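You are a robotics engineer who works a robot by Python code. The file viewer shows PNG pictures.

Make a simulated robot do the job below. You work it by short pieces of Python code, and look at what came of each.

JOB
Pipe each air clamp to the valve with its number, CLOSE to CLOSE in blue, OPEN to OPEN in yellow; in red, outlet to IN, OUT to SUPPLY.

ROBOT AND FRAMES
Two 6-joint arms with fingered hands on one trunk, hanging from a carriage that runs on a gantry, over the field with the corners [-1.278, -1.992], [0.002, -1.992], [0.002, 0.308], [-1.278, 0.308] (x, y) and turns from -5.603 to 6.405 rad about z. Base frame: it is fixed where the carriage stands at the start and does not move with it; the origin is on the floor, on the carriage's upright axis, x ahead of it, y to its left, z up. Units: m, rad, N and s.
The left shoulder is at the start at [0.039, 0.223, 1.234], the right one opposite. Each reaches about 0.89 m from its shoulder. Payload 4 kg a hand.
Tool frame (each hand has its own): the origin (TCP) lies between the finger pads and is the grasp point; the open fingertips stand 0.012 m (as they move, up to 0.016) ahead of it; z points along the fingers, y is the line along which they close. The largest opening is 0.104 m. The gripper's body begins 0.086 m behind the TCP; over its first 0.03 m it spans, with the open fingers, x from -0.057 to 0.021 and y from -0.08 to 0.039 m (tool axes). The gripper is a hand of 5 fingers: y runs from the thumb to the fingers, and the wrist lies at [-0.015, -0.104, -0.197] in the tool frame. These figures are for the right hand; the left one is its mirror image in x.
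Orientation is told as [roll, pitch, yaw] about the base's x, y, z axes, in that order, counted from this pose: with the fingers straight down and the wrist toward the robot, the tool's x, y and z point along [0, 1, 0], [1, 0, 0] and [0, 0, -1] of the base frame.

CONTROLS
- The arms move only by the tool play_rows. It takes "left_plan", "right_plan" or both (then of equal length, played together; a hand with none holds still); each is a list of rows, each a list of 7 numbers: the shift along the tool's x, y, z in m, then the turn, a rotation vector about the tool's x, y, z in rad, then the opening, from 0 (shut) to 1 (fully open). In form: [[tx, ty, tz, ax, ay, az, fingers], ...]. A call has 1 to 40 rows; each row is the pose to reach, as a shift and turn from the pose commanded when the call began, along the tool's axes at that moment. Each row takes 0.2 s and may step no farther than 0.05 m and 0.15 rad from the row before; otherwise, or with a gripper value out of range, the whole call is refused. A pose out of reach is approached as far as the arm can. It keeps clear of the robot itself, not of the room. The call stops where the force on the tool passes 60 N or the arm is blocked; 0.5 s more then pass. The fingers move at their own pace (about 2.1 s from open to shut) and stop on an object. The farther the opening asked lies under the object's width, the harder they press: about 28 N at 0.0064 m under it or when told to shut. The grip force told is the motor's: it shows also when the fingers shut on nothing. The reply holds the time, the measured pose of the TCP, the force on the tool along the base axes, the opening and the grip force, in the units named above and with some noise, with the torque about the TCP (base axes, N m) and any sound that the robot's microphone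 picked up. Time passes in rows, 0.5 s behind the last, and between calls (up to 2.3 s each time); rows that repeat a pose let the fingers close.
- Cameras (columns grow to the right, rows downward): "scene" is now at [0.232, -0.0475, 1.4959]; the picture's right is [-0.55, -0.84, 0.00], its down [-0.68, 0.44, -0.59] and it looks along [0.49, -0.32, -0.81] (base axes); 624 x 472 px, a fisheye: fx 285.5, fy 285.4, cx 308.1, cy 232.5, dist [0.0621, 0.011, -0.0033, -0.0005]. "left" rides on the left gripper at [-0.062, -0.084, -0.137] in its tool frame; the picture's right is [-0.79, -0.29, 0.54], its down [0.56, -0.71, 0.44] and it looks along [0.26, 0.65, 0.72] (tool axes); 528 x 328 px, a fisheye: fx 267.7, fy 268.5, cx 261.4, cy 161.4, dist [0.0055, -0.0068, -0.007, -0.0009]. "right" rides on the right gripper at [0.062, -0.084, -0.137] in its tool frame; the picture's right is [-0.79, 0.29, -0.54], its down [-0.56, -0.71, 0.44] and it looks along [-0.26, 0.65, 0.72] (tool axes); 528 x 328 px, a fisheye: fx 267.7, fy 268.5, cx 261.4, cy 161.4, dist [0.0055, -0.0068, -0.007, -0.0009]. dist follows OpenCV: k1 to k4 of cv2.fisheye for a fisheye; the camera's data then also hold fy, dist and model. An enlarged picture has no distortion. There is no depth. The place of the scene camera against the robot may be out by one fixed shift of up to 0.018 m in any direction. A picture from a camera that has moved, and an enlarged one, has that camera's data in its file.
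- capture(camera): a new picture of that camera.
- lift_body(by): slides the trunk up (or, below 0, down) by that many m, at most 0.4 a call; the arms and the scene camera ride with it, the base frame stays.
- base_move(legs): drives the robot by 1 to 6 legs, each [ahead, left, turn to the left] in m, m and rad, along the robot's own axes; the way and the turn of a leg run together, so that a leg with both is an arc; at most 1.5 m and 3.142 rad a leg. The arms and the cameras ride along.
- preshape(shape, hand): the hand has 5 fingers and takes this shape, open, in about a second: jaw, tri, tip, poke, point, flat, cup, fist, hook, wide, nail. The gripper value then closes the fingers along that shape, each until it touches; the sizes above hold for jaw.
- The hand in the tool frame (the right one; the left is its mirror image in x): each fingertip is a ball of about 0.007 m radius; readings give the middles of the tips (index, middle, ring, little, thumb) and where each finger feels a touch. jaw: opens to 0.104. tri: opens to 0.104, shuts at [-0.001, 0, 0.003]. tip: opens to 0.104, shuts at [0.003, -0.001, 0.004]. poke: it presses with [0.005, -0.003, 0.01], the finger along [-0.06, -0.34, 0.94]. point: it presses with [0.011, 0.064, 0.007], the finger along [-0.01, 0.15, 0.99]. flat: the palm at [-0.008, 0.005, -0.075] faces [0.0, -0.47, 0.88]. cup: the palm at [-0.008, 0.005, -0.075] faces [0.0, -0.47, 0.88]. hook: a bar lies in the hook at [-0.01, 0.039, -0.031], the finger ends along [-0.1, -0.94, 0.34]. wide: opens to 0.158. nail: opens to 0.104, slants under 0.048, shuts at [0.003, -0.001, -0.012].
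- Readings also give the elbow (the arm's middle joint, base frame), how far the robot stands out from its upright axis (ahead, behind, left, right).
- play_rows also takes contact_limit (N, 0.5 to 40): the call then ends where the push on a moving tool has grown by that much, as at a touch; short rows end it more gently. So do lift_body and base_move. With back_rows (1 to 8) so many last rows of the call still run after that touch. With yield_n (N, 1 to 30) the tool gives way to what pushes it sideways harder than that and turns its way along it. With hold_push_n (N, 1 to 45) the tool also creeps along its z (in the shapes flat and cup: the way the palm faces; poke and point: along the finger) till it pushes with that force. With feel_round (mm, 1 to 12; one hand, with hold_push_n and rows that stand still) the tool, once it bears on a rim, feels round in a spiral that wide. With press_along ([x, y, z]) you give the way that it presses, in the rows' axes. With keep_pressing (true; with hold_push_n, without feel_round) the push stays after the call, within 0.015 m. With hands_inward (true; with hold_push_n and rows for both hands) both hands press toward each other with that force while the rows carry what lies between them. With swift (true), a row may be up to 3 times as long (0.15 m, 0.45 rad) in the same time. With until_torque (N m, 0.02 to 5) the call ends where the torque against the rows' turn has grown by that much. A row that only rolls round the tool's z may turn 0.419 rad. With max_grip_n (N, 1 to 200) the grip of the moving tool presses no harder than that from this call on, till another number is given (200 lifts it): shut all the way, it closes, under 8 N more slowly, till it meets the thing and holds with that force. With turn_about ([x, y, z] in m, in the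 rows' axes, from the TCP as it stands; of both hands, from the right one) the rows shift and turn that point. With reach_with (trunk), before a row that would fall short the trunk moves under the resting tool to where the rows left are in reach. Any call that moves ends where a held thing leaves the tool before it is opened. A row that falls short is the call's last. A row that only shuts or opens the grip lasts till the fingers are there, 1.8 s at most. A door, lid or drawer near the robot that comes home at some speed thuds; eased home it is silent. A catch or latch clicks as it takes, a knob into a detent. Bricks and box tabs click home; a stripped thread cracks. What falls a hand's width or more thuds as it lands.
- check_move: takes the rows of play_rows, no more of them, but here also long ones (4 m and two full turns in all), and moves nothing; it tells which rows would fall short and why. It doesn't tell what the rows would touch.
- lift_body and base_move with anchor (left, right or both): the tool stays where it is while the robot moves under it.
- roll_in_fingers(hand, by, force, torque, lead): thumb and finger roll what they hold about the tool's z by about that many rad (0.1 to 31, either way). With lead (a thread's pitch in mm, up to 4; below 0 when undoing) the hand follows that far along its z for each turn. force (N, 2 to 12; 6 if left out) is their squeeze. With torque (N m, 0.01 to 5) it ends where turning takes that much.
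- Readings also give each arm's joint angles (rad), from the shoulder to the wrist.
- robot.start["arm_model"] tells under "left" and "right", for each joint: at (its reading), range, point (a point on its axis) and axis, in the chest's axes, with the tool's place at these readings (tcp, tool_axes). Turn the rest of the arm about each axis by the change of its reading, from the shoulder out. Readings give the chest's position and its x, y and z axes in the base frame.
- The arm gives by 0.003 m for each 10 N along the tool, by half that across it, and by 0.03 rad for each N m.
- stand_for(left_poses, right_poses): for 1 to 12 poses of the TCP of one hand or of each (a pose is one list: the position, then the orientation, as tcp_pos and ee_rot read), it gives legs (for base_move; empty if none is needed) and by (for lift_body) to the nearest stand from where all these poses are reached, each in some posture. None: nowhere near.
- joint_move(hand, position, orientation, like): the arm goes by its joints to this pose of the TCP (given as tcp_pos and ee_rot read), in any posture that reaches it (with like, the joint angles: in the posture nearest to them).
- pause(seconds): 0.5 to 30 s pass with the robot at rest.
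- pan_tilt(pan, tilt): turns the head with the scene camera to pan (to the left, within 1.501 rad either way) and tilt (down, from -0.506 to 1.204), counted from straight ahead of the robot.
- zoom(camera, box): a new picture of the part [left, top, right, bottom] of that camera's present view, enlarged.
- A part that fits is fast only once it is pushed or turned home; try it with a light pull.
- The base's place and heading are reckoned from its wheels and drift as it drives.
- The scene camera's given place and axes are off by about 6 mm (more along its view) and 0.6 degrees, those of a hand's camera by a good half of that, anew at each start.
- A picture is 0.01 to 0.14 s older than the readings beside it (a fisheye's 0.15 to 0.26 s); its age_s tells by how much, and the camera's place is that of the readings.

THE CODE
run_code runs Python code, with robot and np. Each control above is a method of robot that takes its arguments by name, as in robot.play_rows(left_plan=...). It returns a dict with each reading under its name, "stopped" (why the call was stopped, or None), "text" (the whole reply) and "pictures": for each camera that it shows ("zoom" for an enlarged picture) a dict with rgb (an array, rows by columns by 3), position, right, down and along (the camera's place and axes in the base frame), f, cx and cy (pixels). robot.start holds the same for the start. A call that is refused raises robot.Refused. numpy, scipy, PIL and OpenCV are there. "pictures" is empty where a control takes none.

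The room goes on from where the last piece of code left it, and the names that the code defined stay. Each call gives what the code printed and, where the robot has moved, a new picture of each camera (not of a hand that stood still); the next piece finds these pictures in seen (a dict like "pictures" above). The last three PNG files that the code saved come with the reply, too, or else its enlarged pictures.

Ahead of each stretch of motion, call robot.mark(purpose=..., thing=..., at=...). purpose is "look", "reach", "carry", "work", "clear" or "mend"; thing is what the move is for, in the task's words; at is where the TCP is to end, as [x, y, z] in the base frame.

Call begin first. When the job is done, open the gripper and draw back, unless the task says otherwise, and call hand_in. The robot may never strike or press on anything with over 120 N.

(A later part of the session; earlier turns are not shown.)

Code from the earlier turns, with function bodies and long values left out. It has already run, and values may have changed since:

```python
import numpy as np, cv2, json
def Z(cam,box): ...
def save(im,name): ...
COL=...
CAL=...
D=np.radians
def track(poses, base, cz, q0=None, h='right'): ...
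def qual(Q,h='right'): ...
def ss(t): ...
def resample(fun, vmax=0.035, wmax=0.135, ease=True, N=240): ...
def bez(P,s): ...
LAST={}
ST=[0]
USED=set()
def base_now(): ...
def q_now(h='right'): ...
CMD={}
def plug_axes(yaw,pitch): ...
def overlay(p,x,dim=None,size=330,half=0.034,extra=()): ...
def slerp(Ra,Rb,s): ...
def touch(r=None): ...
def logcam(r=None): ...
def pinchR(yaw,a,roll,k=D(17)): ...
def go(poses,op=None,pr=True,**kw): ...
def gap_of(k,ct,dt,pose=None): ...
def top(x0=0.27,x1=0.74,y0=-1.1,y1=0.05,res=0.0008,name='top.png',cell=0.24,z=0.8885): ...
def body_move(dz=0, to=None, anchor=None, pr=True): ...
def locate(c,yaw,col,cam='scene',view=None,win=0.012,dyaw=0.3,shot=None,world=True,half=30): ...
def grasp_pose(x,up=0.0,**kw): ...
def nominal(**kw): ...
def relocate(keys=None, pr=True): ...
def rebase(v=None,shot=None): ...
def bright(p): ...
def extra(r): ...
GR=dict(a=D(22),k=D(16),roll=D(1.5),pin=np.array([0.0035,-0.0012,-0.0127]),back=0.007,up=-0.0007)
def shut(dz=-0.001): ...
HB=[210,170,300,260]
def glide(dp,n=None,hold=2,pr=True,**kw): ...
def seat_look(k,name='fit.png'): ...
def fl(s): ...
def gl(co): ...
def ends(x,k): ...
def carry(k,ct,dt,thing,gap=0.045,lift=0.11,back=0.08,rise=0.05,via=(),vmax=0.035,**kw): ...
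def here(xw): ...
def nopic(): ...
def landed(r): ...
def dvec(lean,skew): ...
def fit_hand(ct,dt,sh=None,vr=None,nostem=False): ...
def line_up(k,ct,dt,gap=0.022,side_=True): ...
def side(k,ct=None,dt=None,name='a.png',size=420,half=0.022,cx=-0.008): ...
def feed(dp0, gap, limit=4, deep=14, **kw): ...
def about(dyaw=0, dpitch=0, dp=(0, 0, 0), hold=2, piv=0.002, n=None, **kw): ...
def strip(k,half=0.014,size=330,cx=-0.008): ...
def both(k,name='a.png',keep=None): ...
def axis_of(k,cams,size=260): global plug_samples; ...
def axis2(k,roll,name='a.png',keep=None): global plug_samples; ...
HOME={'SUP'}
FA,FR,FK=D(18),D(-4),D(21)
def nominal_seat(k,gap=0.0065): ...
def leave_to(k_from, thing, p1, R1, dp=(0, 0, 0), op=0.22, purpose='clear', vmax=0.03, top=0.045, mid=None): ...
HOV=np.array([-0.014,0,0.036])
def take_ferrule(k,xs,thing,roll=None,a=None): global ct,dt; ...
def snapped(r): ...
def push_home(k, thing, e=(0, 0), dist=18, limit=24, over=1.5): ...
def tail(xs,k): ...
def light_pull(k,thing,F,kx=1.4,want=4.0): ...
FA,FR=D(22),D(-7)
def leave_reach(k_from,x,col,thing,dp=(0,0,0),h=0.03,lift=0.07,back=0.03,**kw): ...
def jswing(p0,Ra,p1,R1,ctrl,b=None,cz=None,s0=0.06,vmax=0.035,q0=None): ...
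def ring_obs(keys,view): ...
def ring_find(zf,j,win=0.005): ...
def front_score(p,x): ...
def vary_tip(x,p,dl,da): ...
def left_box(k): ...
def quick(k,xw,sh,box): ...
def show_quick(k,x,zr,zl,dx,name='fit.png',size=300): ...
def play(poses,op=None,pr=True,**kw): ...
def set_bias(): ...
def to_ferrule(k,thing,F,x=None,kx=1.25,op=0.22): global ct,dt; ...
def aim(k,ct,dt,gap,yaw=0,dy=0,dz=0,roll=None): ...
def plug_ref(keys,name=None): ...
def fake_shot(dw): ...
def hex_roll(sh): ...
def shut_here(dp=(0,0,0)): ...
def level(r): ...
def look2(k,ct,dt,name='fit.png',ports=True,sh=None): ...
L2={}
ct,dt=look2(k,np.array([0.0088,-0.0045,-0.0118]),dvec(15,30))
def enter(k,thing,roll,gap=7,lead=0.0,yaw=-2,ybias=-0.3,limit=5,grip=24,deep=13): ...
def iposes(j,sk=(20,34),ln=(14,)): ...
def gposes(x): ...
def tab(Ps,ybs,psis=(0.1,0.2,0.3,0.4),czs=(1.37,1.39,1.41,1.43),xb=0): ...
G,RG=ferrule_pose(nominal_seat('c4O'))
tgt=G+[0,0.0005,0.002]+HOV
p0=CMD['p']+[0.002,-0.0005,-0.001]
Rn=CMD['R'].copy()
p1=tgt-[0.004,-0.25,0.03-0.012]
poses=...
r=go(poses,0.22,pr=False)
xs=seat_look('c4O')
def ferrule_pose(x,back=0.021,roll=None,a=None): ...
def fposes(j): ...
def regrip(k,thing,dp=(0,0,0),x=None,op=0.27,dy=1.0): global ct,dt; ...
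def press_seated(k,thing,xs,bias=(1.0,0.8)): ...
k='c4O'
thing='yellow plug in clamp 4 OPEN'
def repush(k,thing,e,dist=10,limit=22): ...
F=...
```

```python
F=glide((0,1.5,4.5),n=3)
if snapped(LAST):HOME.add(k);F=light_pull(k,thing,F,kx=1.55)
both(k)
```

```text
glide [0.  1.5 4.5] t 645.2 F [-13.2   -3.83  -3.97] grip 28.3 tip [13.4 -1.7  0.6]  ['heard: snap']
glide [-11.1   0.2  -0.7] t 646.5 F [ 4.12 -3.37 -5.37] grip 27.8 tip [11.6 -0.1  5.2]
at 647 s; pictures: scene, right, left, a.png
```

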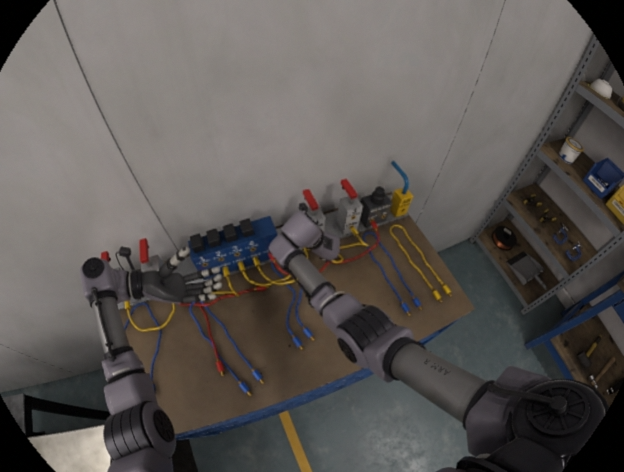

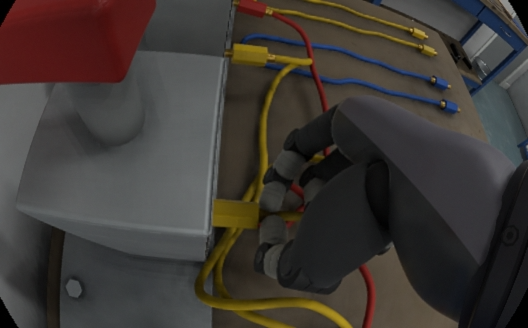

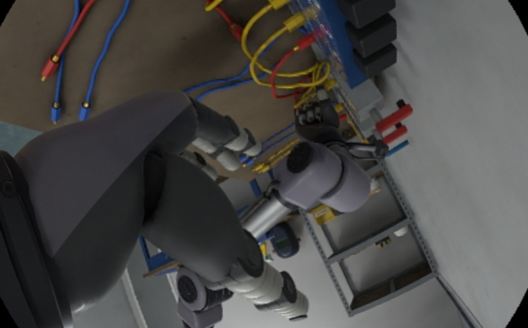

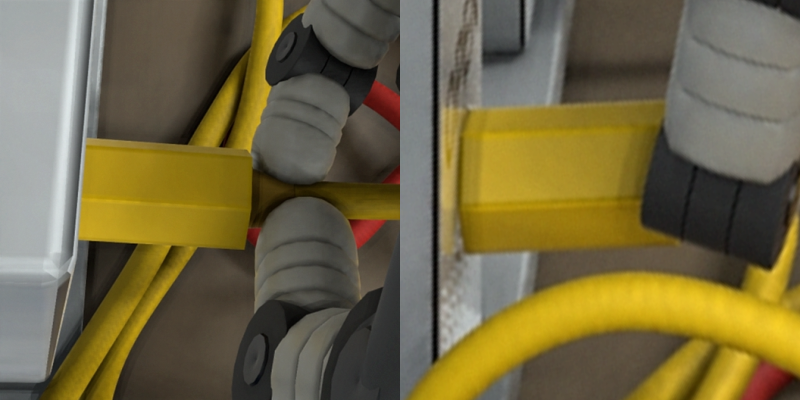

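```python
def push2(k,thing,lv=0.5,dist=17,y0=1.5,zs=0.22):
    # ferrule push on a slope that makes up for the hand's sag; no stop, so the aim is kept
    pa=CMD['p'].copy();Rn=CMD['R'].copy();o=gap_of(k,ct,dt,(pa,Rn));robot.mark(purpose='work',thing=thing+': press home',at=(pa+[0.008,0,0]).tolist())
    def P(s,f=1):return (pa+np.array([s,f*(y0+0.08*s-o[1]),f*(lv+zs*s-o[2])])/1000,Rn)
    poses=[P(0.7,0.6),P(2,1.15),P(4.5,1.1)]+[P(s) for s in np.linspace(7,dist,5)]
    r=go(poses+poses[-1:]*2,0.0,pr=False,max_grip_n=200);F=np.array(r.get('right_mean force',r['right_ft_force']));PU.update(P=P,s=dist)
    print('push t',r['time'],(r['stopped'] or '')[:30],'from',o,'F',F,'grip',r['right_grip_force'],'tip',gap_of(k,ct,dt),extra(r))
    if snapped(r):HOME.add(k)
    return F
PU={}
def pull2(k,thing,F,kx=1.55,want=4.0):
    d=(F[0]-want)/kx;robot.mark(purpose='work',thing=thing+': light pull',at=(CMD['p']+[d/1000,0,0]).tolist())
    F=glide((d,0.10*d+0.4*F[1],0.24*d+0.4*F[2]),n=4)
    if F[0]<2:F=glide((-(want-F[0])/kx,0,0))
    return F
def relief(F):return np.array([F[0]/1.6,F[1]*0.6,F[2]*0.7])/1000
def press_seated(k,thing,xs):
    r=take_ferrule(k,xs,thing);lv=level(r);print('level',lv);F=None
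    if lv is not None and abs(lv)<1.8:
        F=push2(k,thing,lv)
        if k in HOME:F=pull2(k,thing,F)
    both(k);return F
G,RG=ferrule_pose(nominal_seat('c3O'))
r=leave_to('c4O','yellow plug in clamp 3 OPEN, to press it home',G+HOV+[0,0,0.006],RG,dp=relief(F),purpose='reach')
k='c3O';xs=seat_look(k);set_bias()
```

```text
t 649.0  F [-0.8, -1.0, -1.2] []
seat c3O gap mm 6.3 yz [-1.4 -0.7] | inl,yaw,pitch [(1.0, 2.8, 1.0), (1.0, 2.7, 0.9), (0.92, 3.4, 4.0)]
   aim minus true, mm [ 0.6 -1.4 -0.4]
at 649 s; pictures: scene, right, fit.png
```

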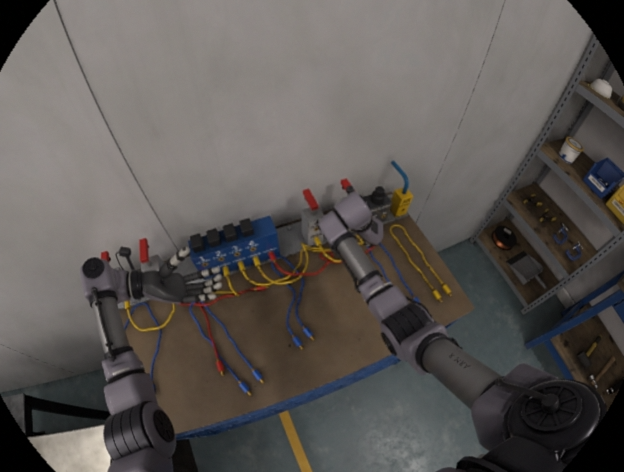

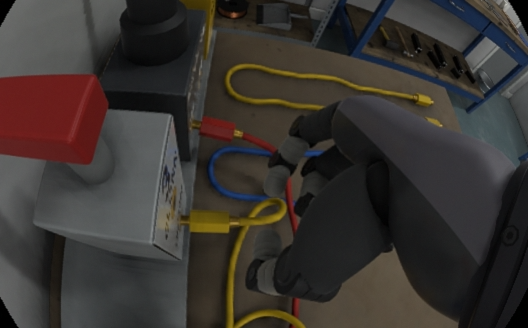

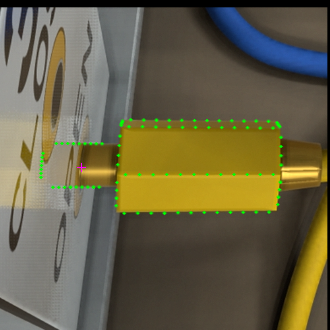

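```python
thing='yellow plug in clamp 3 OPEN';F=press_seated(k,thing,xs)
```

```text
t 652.0  F [-1.1, -1.2, 0.1] w 0.0038 grip 26.8 [[0.0074, 0.0015, -0.012], None, None, None, [0.0028, -0.0052, -0.0149]]
level 0.5999999999999999
push t 654.1  from [ 6.7 -2.4 -1.1] F [-15.52  -4.47  -3.39] grip 28.1 tip [15.9 -0.2 -2.7] ['heard: snap']
glide [-12.6  -3.   -4.4] t 655.4 F [ 3.07 -2.66 -2.9 ] grip 27.4 tip [13.8 -0.8 -1.2]
at 655 s; pictures: scene, right, a.png
```

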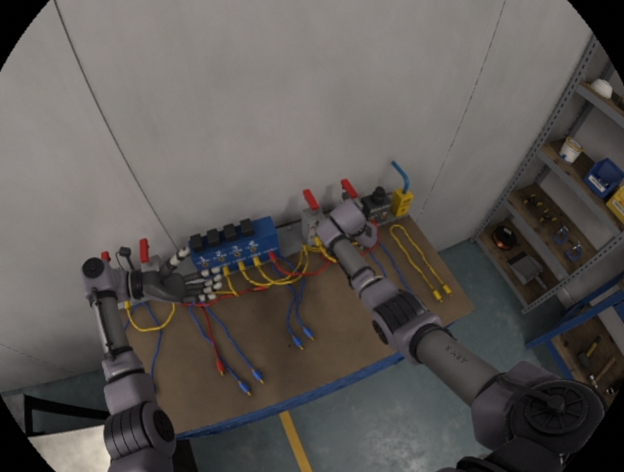

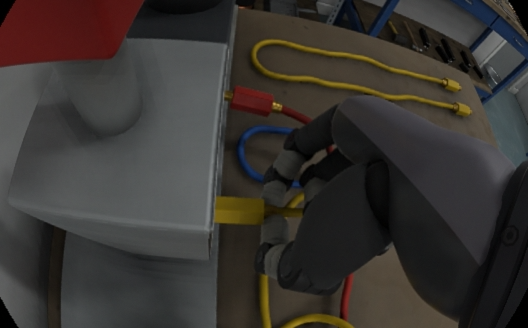

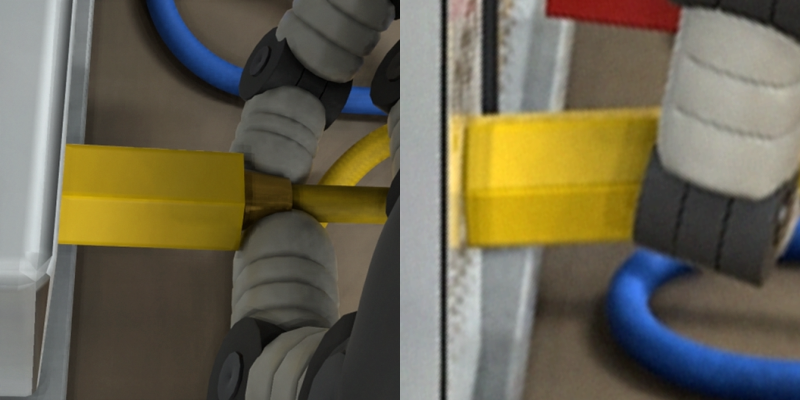

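```python
G,RG=ferrule_pose(nominal_seat('OUT'))
r=leave_to('c3O','red plug in OUT, to press it home',G+HOV+[0,0,0.006],RG,dp=relief(F),purpose='reach')
k='OUT';xs=seat_look(k);set_bias()
```

```text
t 657.5  F [0.3, 0.4, 1.0] []
seat OUT gap mm 6.7 yz [ 2.3 -3. ] | inl,yaw,pitch [(0.89, -5.4, 4.9), (0.84, -5.3, 5.2), (0.7, -4.6, 3.9)]
   aim minus true, mm [ 0.5 -1.3 -0.5]
at 657 s; pictures: scene, right, fit.png
```

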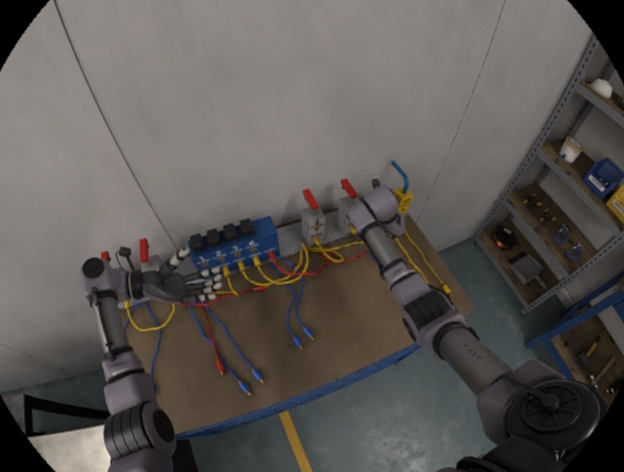

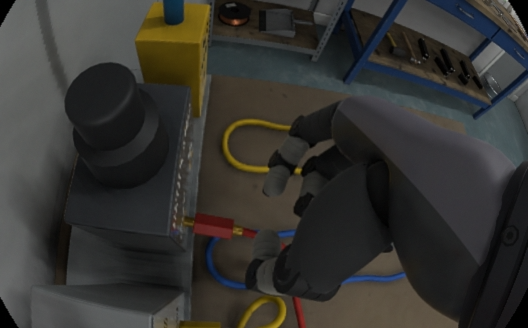

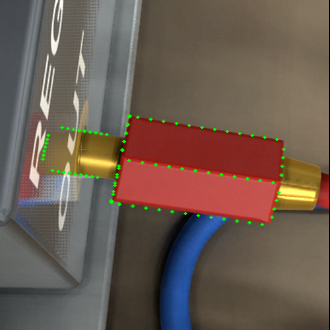

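```python
def press_seated(k,thing,xs,**kw):
    r=take_ferrule(k,xs,thing);lv=level(r);print('level',lv);F=None
    if lv is not None and abs(lv)<1.8:
        F=push2(k,thing,lv,**kw)
        if k in HOME:F=pull2(k,thing,F)
    both(k);return F
thing='red plug in OUT';F=press_seated(k,thing,xs,y0=0.5,zs=0.2)
```

```text
t 660.6  F [0.4, -1.1, -0.1] w 0.0037 grip 15.1 [[0.0066, 0.0026, -0.0137], None, None, None, [0.0026, -0.0069, -0.0144]]
level -0.4000000000000002
push t 662.8  from [ 6.5  4.3 -4.8] F [-14.31  -2.35  -3.6 ] grip 27.8 tip [16.8 -2.2 -3.2] ['heard: snap']
glide [-11.8  -2.1  -4.3] t 664.1 F [ 3.01 -1.79 -4.42] grip 27.8 tip [13.5  0.  -1.6]
at 664 s; pictures: scene, right, a.png
```

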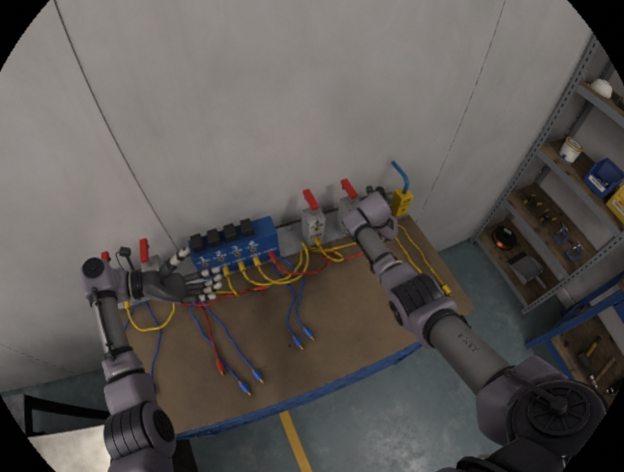

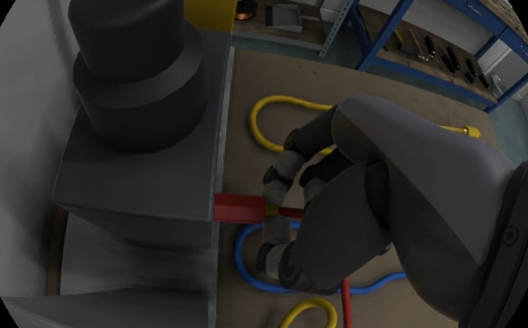

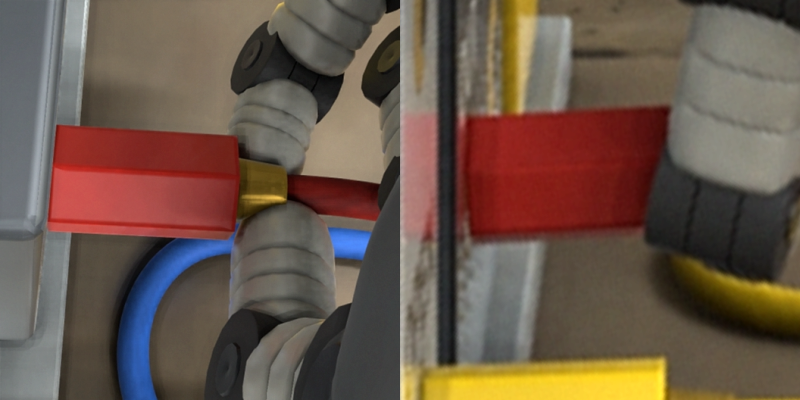

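```python
GR.update(a=D(15),back=0.0075)
x1,z=locate(np.array([0.396,-0.901]),D(180),'B');xb,z=locate(np.array([0.396,-0.856]),D(180),'B');x1[3]%=2*np.pi
b,cz=base_now()
for ln in (0,5,10,15,22):print(ln,[qual(track(p_,b,cz)) for p_ in iposes('c3C',ln=(ln,))])
x1=leave_reach('OUT',x1,'B','blue hose for clamp 3',dp=relief(F)*[1,1,1.2])
```

```text
plug scene [ 0.3838 -0.9131  0.8883] yaw 168.6 pitch 0.1 inl 0.21 score 0.00
plug scene [ 0.3857 -0.8674  0.8883] yaw 164.5 pitch 0.0 inl 0.20 score 0.00
0 [(-9, 9), (-9, 9)]
5 [(-9, 9), (-9, 9)]
10 [(np.float64(0.34), 0.44), (-9, 9)]
15 [(np.float64(0.38), 0.36), (np.float64(0.29), 0.49)]
22 [(np.float64(0.45), 0.31), (np.float64(0.35), 0.36)]
rows 30 qual (np.float64(0.13), 0.35)
[[0.678, -0.902, 0.912], [0.66, -0.902, 0.947], [0.658, -0.902, 0.949], [0.633, -0.903, 0.963], [0.601, -0.904, 0.972], [0.568, -0.905, 0.977], [0.533, -0.907, 0.979], [0.495, -0.909, 0.977], [0.453, -0.911, 0.969], [0.402, -0.914, 0.937]]
t 671.6  F [-0.9, 0.6, -1.2] []
   camera pose - aim mm [ 0.4 -1.2 -2.1] [1.1 2.9 5.2]
plug right [ 0.3924 -0.908   0.8883] yaw 163.5 pitch -0.0 inl 0.23 score 0.31
   vs scene mm [8.6 5.1 0. ] deg -5.1
at 672 s; pictures: scene, right, fit.png
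```

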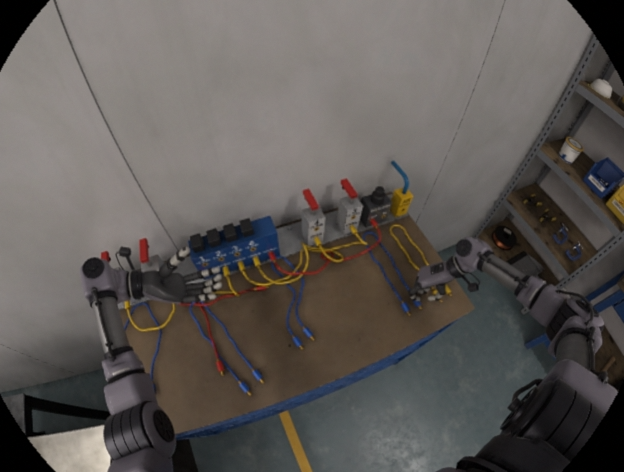

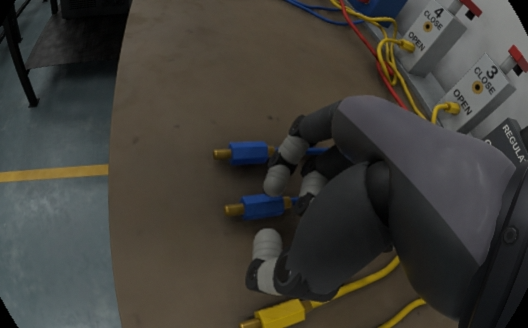

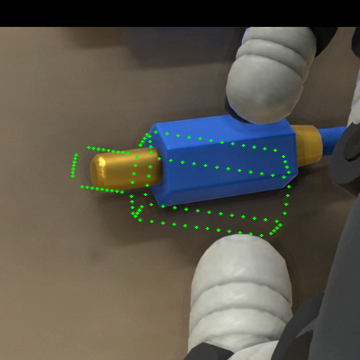

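```python
print(COL)
nopic()
```

```text
{'c2C': 0, 'c2O': 0, 'c1C': 1, 'c1O': 1, 'v1C': 2, 'v1O': 2, 'v2C': 3, 'v2O': 3, 'v3C': 4, 'v3O': 4, 'v4C': 5, 'v4O': 5, 'SUP': 6, 'c4C': 7, 'c4O': 7, 'c3C': 8, 'c3O': 8, 'OUT': 9, 'IN': 10, 'AIR': 11}
at 672 s; pictures: n.png
```

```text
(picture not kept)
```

```python
x2,z=locate(np.array([0.396,-0.901]),D(180),'b',cam='right',half=55);save(overlay(bright(z),x2,size=360,half=0.036),'fit.png')
```

```text
plug right [ 0.3968 -0.9024  0.8882] yaw 180.2 pitch 0.7 inl 0.77 score 1.32
at 672 s; pictures: fit.png
```

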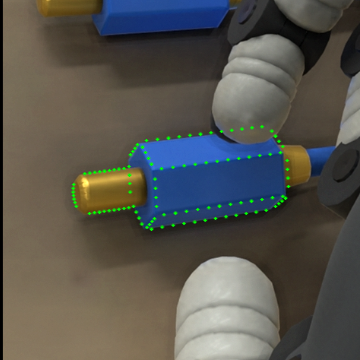

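```python
x1=x2.copy();x1[3]%=2*np.pi;GR.update(a=D(17),back=0.0075,up=-0.003)
G,RG=grasp_pose(x1);robot.mark(purpose='reach',thing='blue hose for clamp 3',at=G.tolist())
def descend(x,**kw):
    G,RG=grasp_pose(x,**kw);p0=CMD['p'].copy();Ra=CMD['R'].copy()
    poses=resample(lambda s:(bez([p0,G+[0,0,0.024],G+[0,0,0.016],G],s),slerp(Ra,RG,min(1,1.6*s))),0.009,0.09,N=20)+[(G,RG)]*2
    r=go(poses,None,pr=False);print('t',r['time'],r['stopped'] or '','tcp',r['right_tcp_pos'],'aim',np.round(G,4),'mean F',r.get('right_mean force'),'T',r['right_torque']);touch();return r
r=descend(x1);print(landed(r))
if landed(r):r=shut()
save(bright(Z('right',HB))['rgb'],'r.png')
```

```text
t 673.6  tcp [0.4061, -0.9027, 0.8743] aim [ 0.4041 -0.9024  0.872 ] mean F [-0.67, 0.65, 2.97] T [0.09, -0.02, 0.01]
   tips [[0.0075, 0.0168, -0.0117], [-0.0102, -0.0039, -0.0469], [0.0003, -0.0188, -0.0126]] touch [[0.0032, 0.0211, -0.0062], None, None, None, None]
True
t 675.5  tcp [0.4059, -0.9031, 0.8732] F [-0.5, -0.1, 2.2] [-0.58, -0.2, 2.72] w 0.0118 grip 28.1 []
   tips [[0.007, 0.0102, -0.0152], [-0.0097, -0.0033, -0.0578], [0.0001, -0.0128, -0.0138]] touch [[0.0047, 0.0058, -0.015], None, None, None, [0.0012, -0.0095, -0.0125]]
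at 675 s; pictures: scene, right, r.png
```

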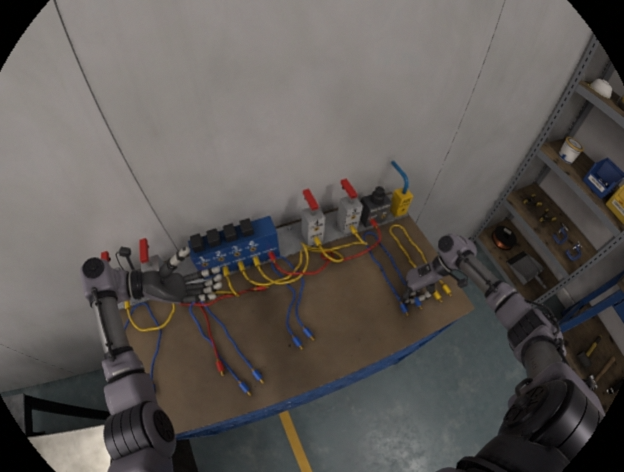

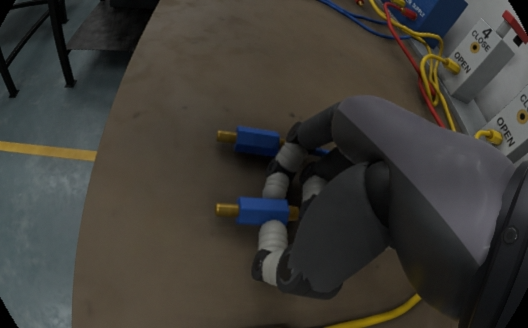

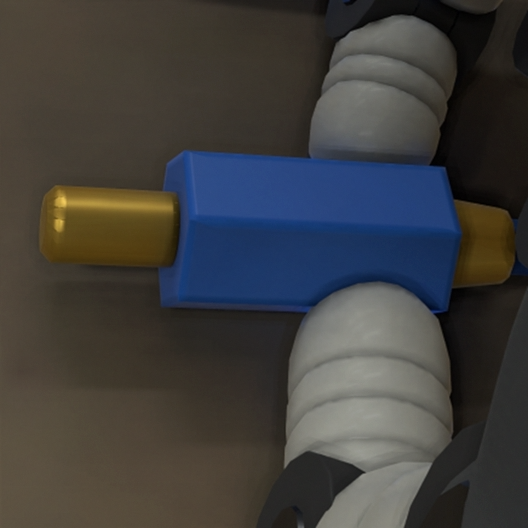

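```python
k='c3C';thing='blue hose to clamp 3 CLOSE';dt=dvec(16,24);ct=np.array([0.0035,-0.0013,-0.0127])+dt*0.007;RI=D(-9);PIT=D(2)
r=carry(k,ct,dt,thing,gap=0.032,lift=0.09,back=0.08,rise=0.0,max_grip_n=200);touch()
ct,dt=look2(k,ct,dt);set_bias()
```

```text
carry rows [(26, (np.float64(0.32), 0.24)), (28, (np.float64(0.37), 0.23))]
t 681.2  F [0.8, -0.1, -0.5] w 0.0096 grip 12.7 []
   tips [[0.0076, 0.0093, -0.0125], [-0.0095, -0.0013, -0.0587], [0.0013, -0.0129, -0.0137]] touch [[0.0048, 0.0066, -0.0137], None, None, None, [0.0025, -0.0087, -0.0115]]
pnp ['c3C', 'IN'] shift mm [0.  0.8 0.8] rms 0.44
held [  9.9  -4.1 -10.6] lean 12.1 skew 22.9 low by 1.2 | tip rel port [-32.   -1.3   4.8] reading [-31.2  -2.6   4.4] yaw,pitch [-1.9  5.8] | scores right 0.76 left 0.80 ring 0.10 [-8. 11.] dl -3.8 dx 1.0
   aim minus true, mm [ 0.2 -0.8 -0.9]
at 681 s; pictures: scene, right, fit.png
```

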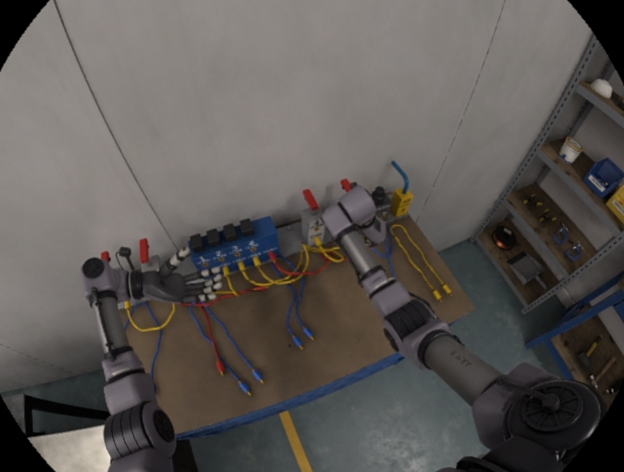

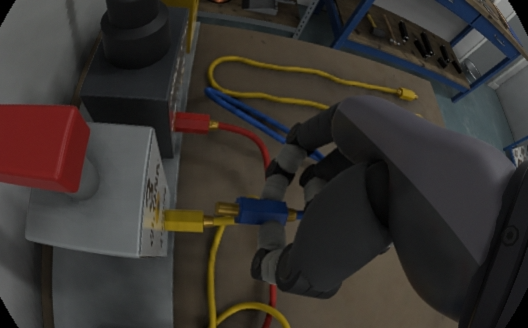

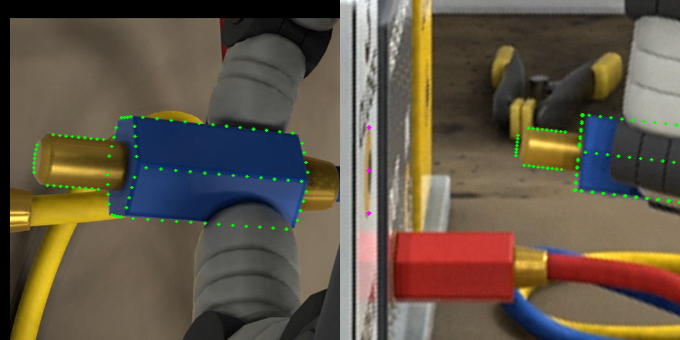

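```python
PIT=D(3);b,cz=base_now();print(qual(track([aim(k,ct,dt,g,yaw=-1) for g in(7,-14)],b,cz,q_now())))
r=enter(k,thing,L2['x'][5],yaw=-1,grip=26);touch();both(k)
```

```text
(np.float64(0.43), 0.22)
t 682.3 quick: tip [-6.7  0.2  1.9] yaw,pitch [-2.7  3. ] scores [0.64 0.69 0.08 2.  ]
feed t 684.2 stopped in row 7 ( of 10 F [-0.7, -0.5, 0.1] grip 19.3 tip [ 3.  -1.2 -2.1] []
   tips [[0.0075, 0.0113, -0.0127], [-0.0095, -0.0013, -0.0587], [0.0004, -0.0122, -0.014]] touch [[0.0051, 0.0063, -0.0142], None, None, None, [0.0013, -0.0091, -0.013]]
at 684 s; pictures: scene, right, fit.png, a.png
```

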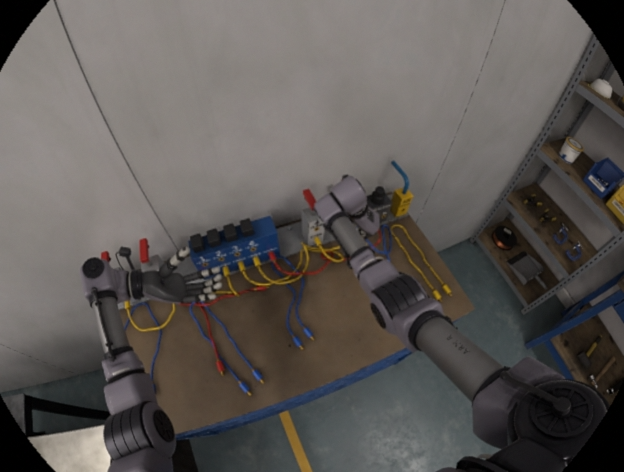

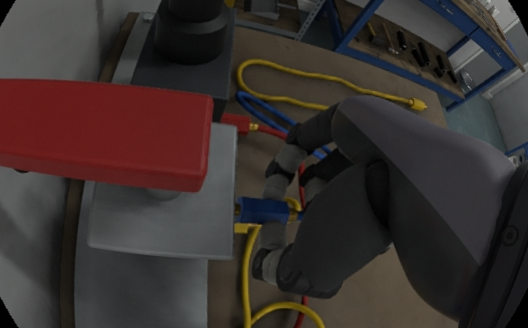

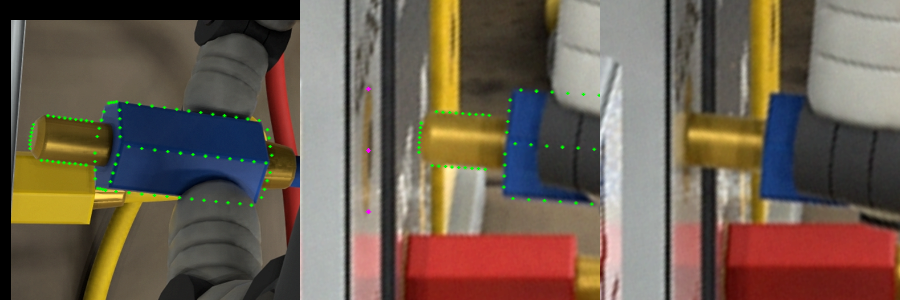

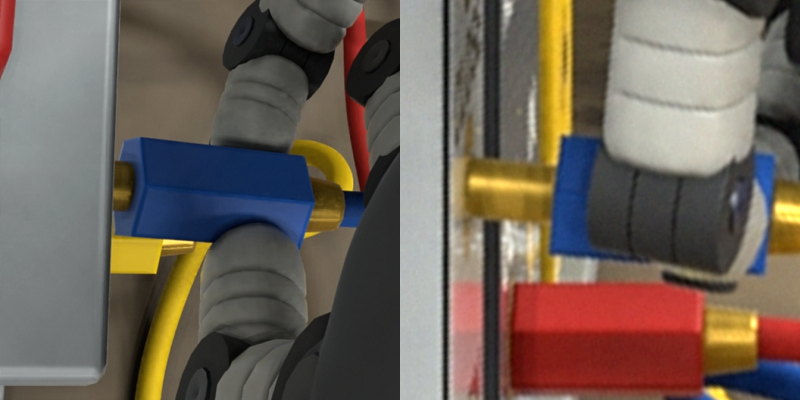

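```python
F=about(dyaw=3,dpitch=-3,dp=(3.5,0,0));touch();both(k)
```

```text
about 3 -3 [3.5 0.  0. ] t 685.4 F [-2.31  1.11 -0.01] T [-0.02, -0.03, 0.04] grip 25.2 tip [ 6.  -1.6 -3.8]  
   tips [[0.0075, 0.0113, -0.0127], [-0.0095, -0.0013, -0.0587], [-0.0007, -0.0127, -0.0147]] touch [[0.0049, 0.0067, -0.0133], None, None, None, [0.0015, -0.0084, -0.0127]]
at 685 s; pictures: scene, a.png
```

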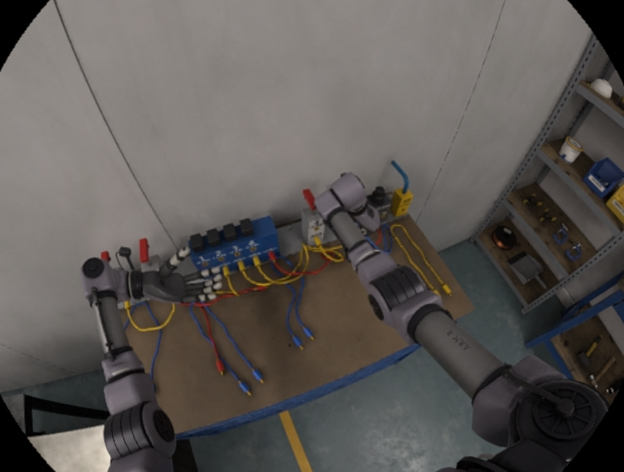

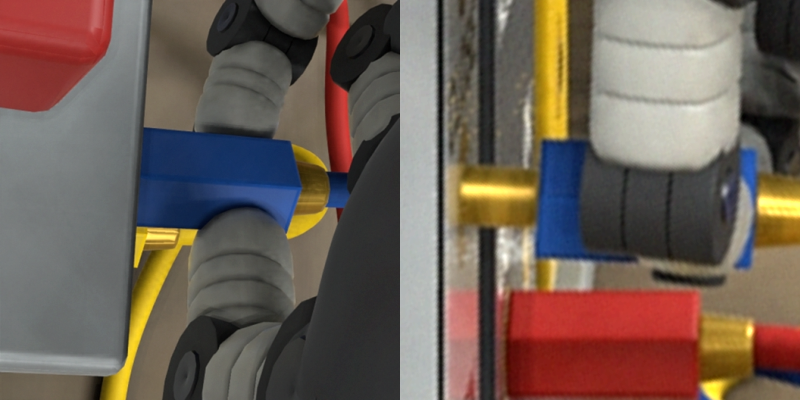

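```python
F=glide((5,0.3,1.2));touch();both(k)
```

```text
glide [5.  0.3 1.2] t 686.5 F [-7.5  -0.06 -0.2 ] grip 25.9 tip [ 7.6 -2.2 -2.1]  
   tips [[0.0075, 0.0113, -0.0127], [-0.0095, -0.0013, -0.0587], [-0.0017, -0.0117, -0.0141]] touch [[0.0051, 0.0068, -0.0141], None, None, None, [-0.0003, -0.0072, -0.0134]]
at 687 s; pictures: scene, a.png
```

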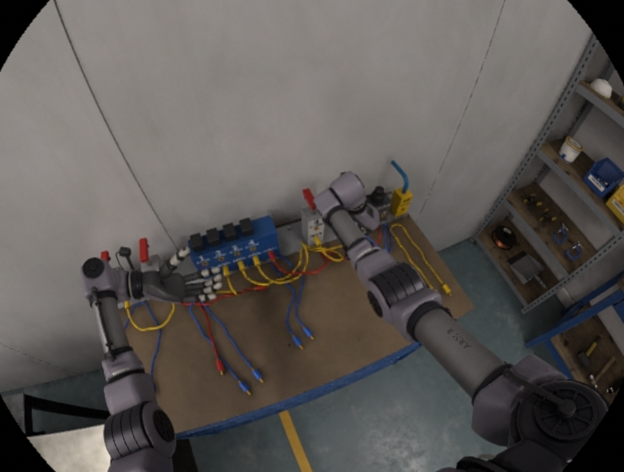

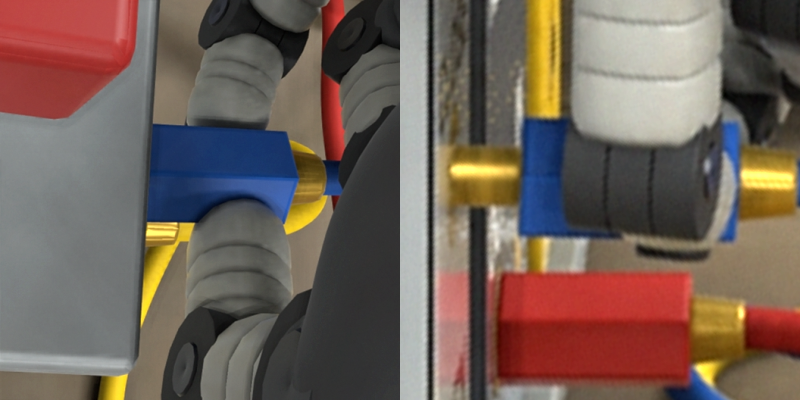

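```python
F=glide((2.0,0.5,1.5));touch();both(k)
```

```text
glide [2.  0.5 1.5] t 687.4 F [-7.93 -0.6  -0.53] grip 25.8 tip [ 9.6 -2.3 -1.8]  
   tips [[0.0075, 0.0113, -0.0127], [-0.0095, -0.0013, -0.0587], [-0.0017, -0.0117, -0.0141]] touch [[0.0052, 0.0062, -0.0129], None, None, None, [-0.0005, -0.0082, -0.0134]]
at 687 s; pictures: scene, a.png
```

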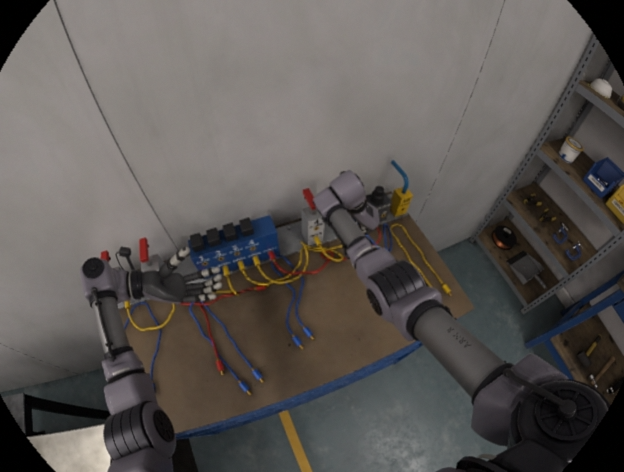

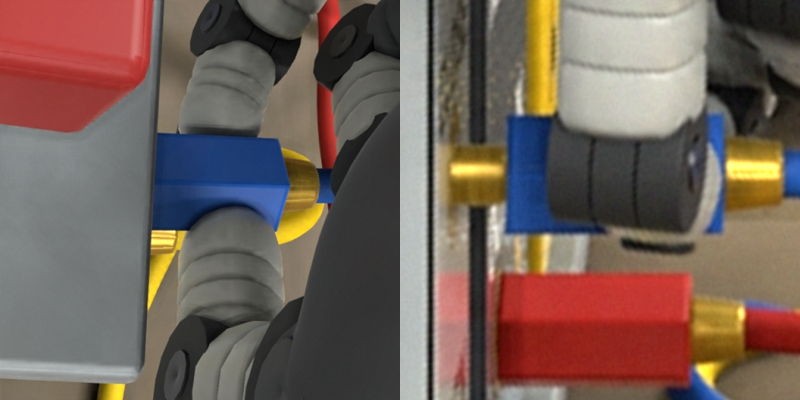

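```python
def push_body(k,thing,prof=((5,1.2,2.4),(12,1.7,3.0)),limit=17):
    pa=CMD['p'].copy();Rn=CMD['R'].copy();Pf=np.vstack([[0,0,0],prof]);S=np.linspace(0,Pf[-1,0],int(np.ceil(Pf[-1,0]/1.8))+1)[1:]
    poses=[(pa+np.array([s,np.interp(s,Pf[:,0],Pf[:,1]),np.interp(s,Pf[:,0],Pf[:,2])])/1000,Rn) for s in S]
    robot.mark(purpose='work',thing=thing+': press home',at=(pa+[0.007,0,0]).tolist())
    r=go(poses+poses[-1:]*2,0.0,pr=False,contact_limit=limit,max_grip_n=200);F=np.array(r.get('right_mean force',r['right_ft_force']))
    print('push t',r['time'],(r['stopped'] or '')[:30],'F',F,'grip',r['right_grip_force'],'tip',gap_of(k,ct,dt),extra(r))
    if snapped(r):HOME.add(k)
    return F
F=push_body(k,thing);touch();both(k)
```

```text
push t 689.4  F [-18.79  -1.37  -1.37] grip 28.2 tip [16.1 -0.6 -2.6] []
   tips [[0.0075, 0.0113, -0.0127], [-0.0095, -0.0013, -0.0587], [-0.0061, -0.0101, -0.0152]] touch [[0.0049, 0.0063, -0.0139], None, None, None, [-0.0041, -0.0051, -0.0146]]
at 689 s; pictures: scene, right, a.png
```

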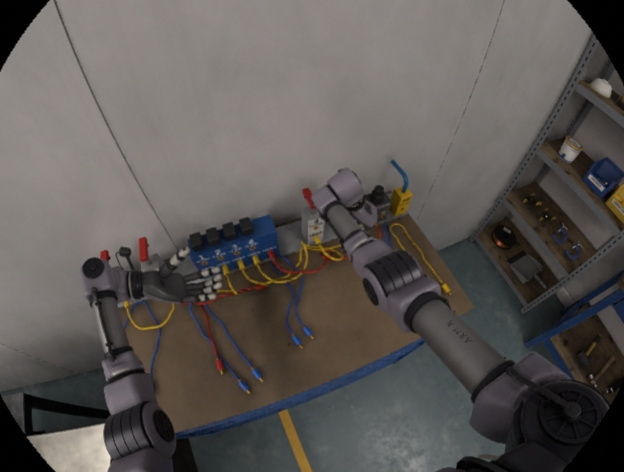

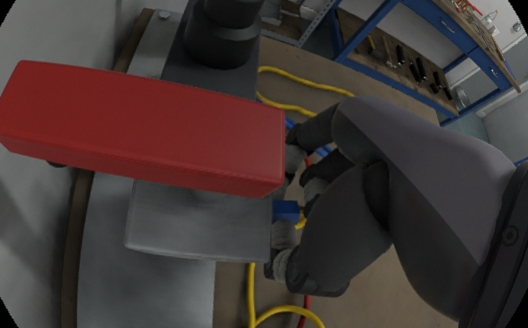

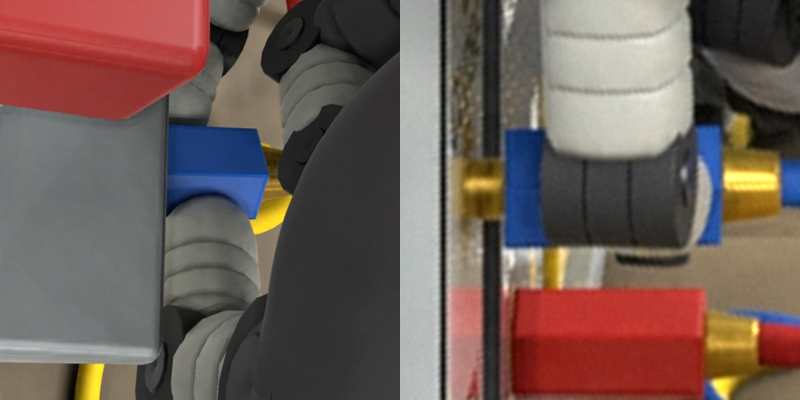

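```python
F=glide((3.5,0.8,0.6),n=2)
if snapped(LAST):HOME.add(k)
touch();both(k)
```

```text
glide [3.5 0.8 0.6] t 690.3 F [-23.39  -0.5    1.25] grip 28.0 tip [19.9 -2.  -2.5]  
   tips [[0.0075, 0.0113, -0.0127], [-0.0095, -0.0013, -0.0587], [-0.007, -0.009, -0.0159]] touch [[0.0054, 0.0061, -0.0133], None, None, None, [-0.0047, -0.0048, -0.0148]]
at 690 s; pictures: scene, a.png
```

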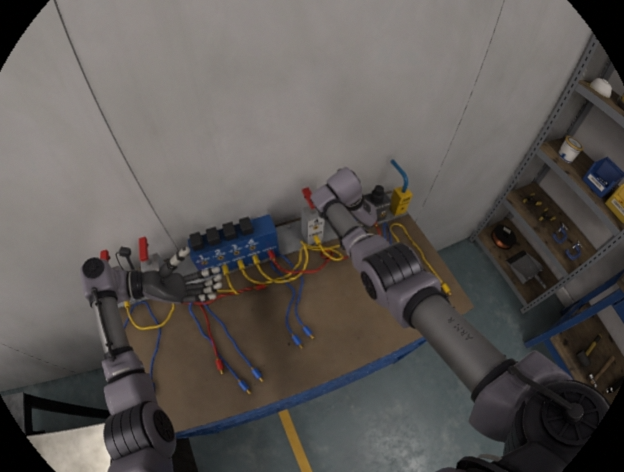

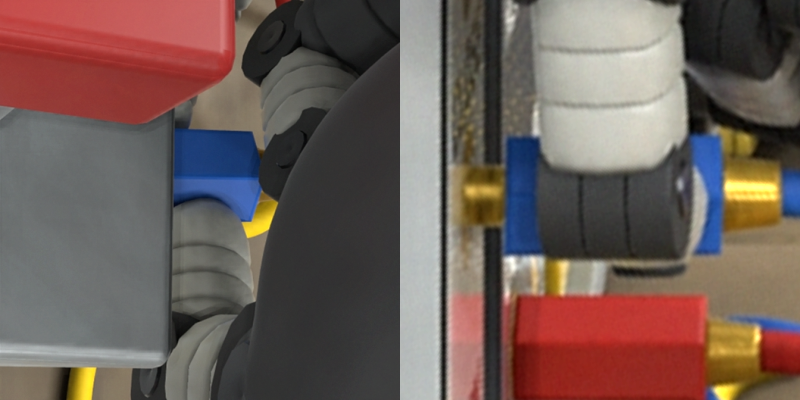

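```python
r=regrip(k,thing,dp=(-9,-1.3,-2.6),x=nominal_seat(k,0.0058));both(k)
```

```text
t 693.2  F [0.2, 0.5, 1.1] None tip [ 7.2 -0.7 -1.1] []
at 693 s; pictures: scene, right, left, a.png
```

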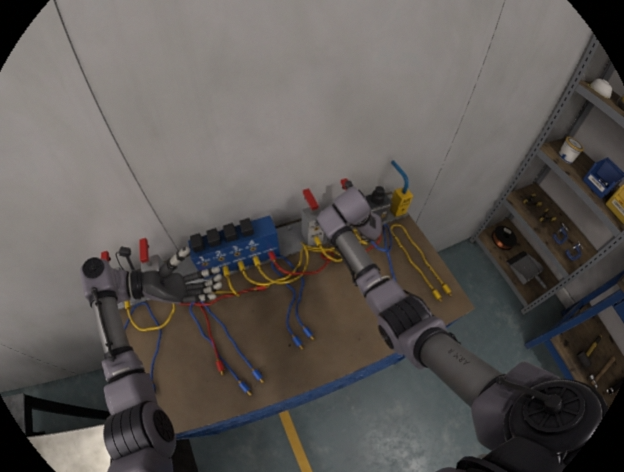

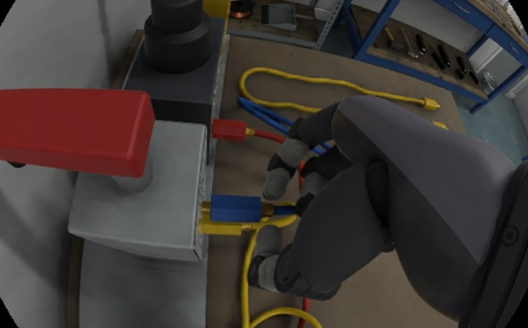

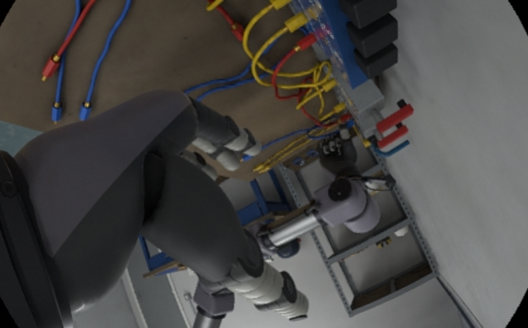

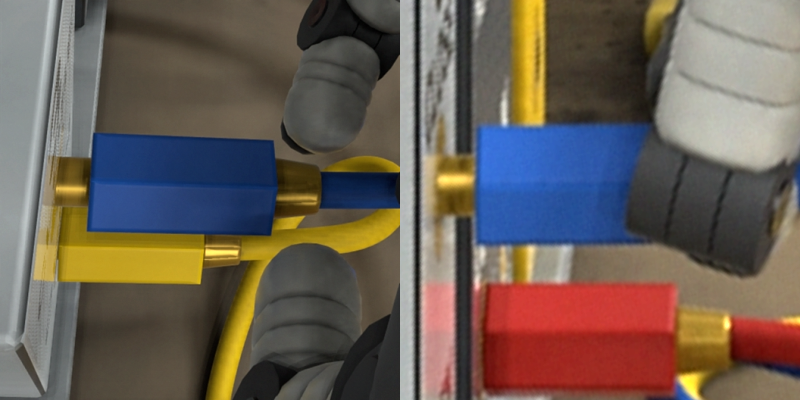

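```python
def finish(k,thing,dp=(0,0,0),**kw):
    r=shut_here(dp);lv=level(r);print('level',lv);F=None
    if lv is not None and abs(lv)<1.8:
        F=push2(k,thing,lv,**kw)
        if k in HOME:F=pull2(k,thing,F)
    both(k);return F
F=finish(k,thing,y0=1.0,zs=0.18)
```

```text
shut t 695.1 F [0.3, -1.1, 0.2] w 0.0028 grip 28.1
   tips [[0.0064, 0.0057, -0.0133], [-0.01, -0.0039, -0.0552], [0.0012, -0.0082, -0.0137]] touch [[0.0056, 0.0024, -0.0136], None, None, None, [0.0034, -0.0058, -0.0144]]
level -0.49999999999999956
push t 697.2  from [7.2 0.  0. ] F [-15.64  -2.21  -2.04] grip 28.9 tip [14.8 -1.8 -3.3] ['heard: snap']
glide [-12.7  -2.2  -3.9] t 698.5 F [ 3.19 -0.91  0.27] grip 27.5 tip [15.1 -1.6 -1.4]
at 699 s; pictures: scene, right, a.png
```

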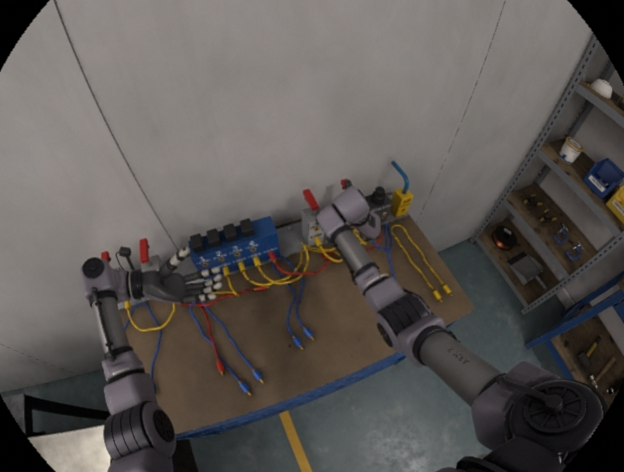

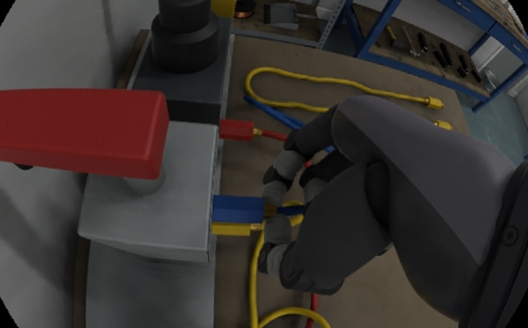

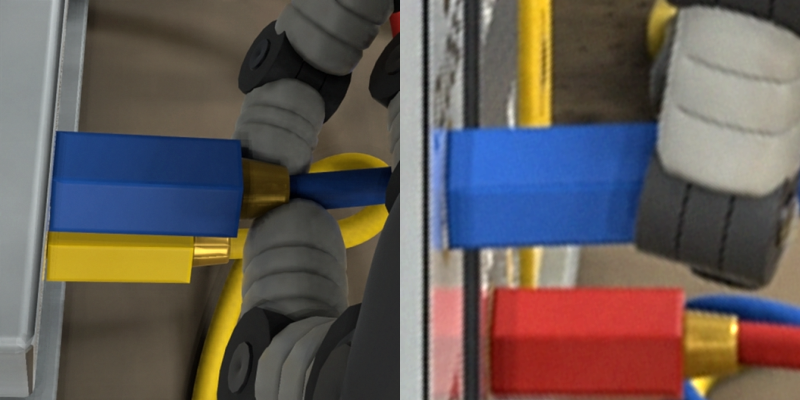

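```python
USED.add('c3C');top(0.30,0.74,-1.08,-0.40,res=0.0008)
x1,z=locate(np.array([0.44,-0.556]),D(195),'b');x1[3]%=2*np.pi;xb,z=locate(np.array([0.43,-0.517]),D(190),'b')
b,cz=base_now();print(qual(track(gposes(x1),b,cz)))
for ln in (8,12,16):print(ln,[qual(track(p_,b,cz)) for p_ in iposes('c4C',sk=(22,30),ln=(ln,))])
```

```text
plug scene [ 0.4422 -0.5557  0.8883] yaw 195.2 pitch -0.1 inl 0.86 score 1.38
plug scene [ 0.4288 -0.5181  0.8883] yaw 193.1 pitch -0.0 inl 0.93 score 1.38
(np.float64(0.19), 0.13)
8 [(np.float64(0.26), 0.45), (np.float64(0.14), 0.68)]
12 [(np.float64(0.29), 0.37), (np.float64(0.24), 0.44)]
16 [(np.float64(0.33), 0.33), (np.float64(0.27), 0.37)]
at 699 s; pictures: top.png
```

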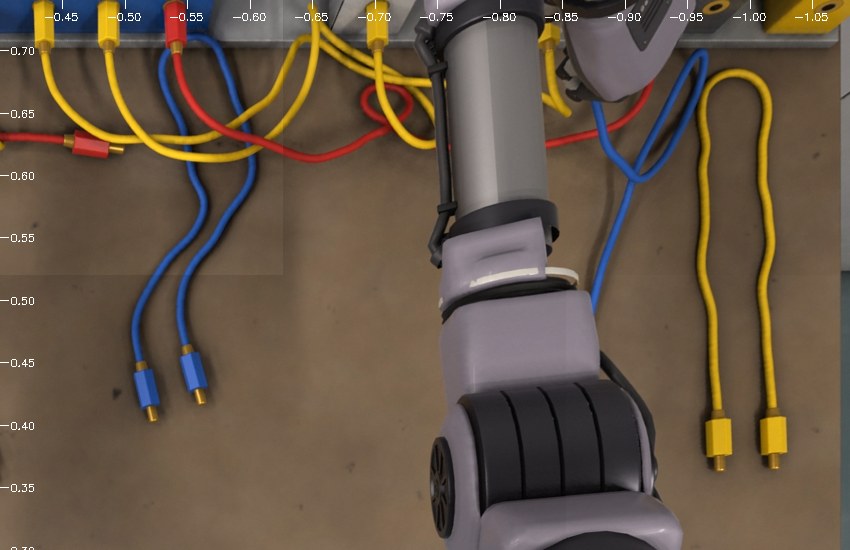

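```python
x1=leave_reach('c3C',x1,'b','blue hose for clamp 4',dp=relief(F),lift=0.06)
```

```text
rows 28 qual (np.float64(0.21), 0.19)
[[0.677, -0.82, 0.971], [0.65, -0.808, 1.001], [0.622, -0.786, 1.009], [0.594, -0.759, 1.01], [0.566, -0.726, 1.007], [0.539, -0.691, 1.001], [0.511, -0.652, 0.991], [0.484, -0.612, 0.974], [0.46, -0.572, 0.945], [0.449, -0.554, 0.902]]
t 705.0  F [0.0, 0.7, -0.4] []
   camera pose - aim mm [ 0.4  0.1 -1.8] [1.8 3.1 2.3]
plug right [ 0.4432 -0.5554  0.8882] yaw 194.5 pitch -0.2 inl 0.67 score 1.28
   vs scene mm [ 1.   0.3 -0.1] deg -0.7
at 705 s; pictures: scene, right, fit.png
```

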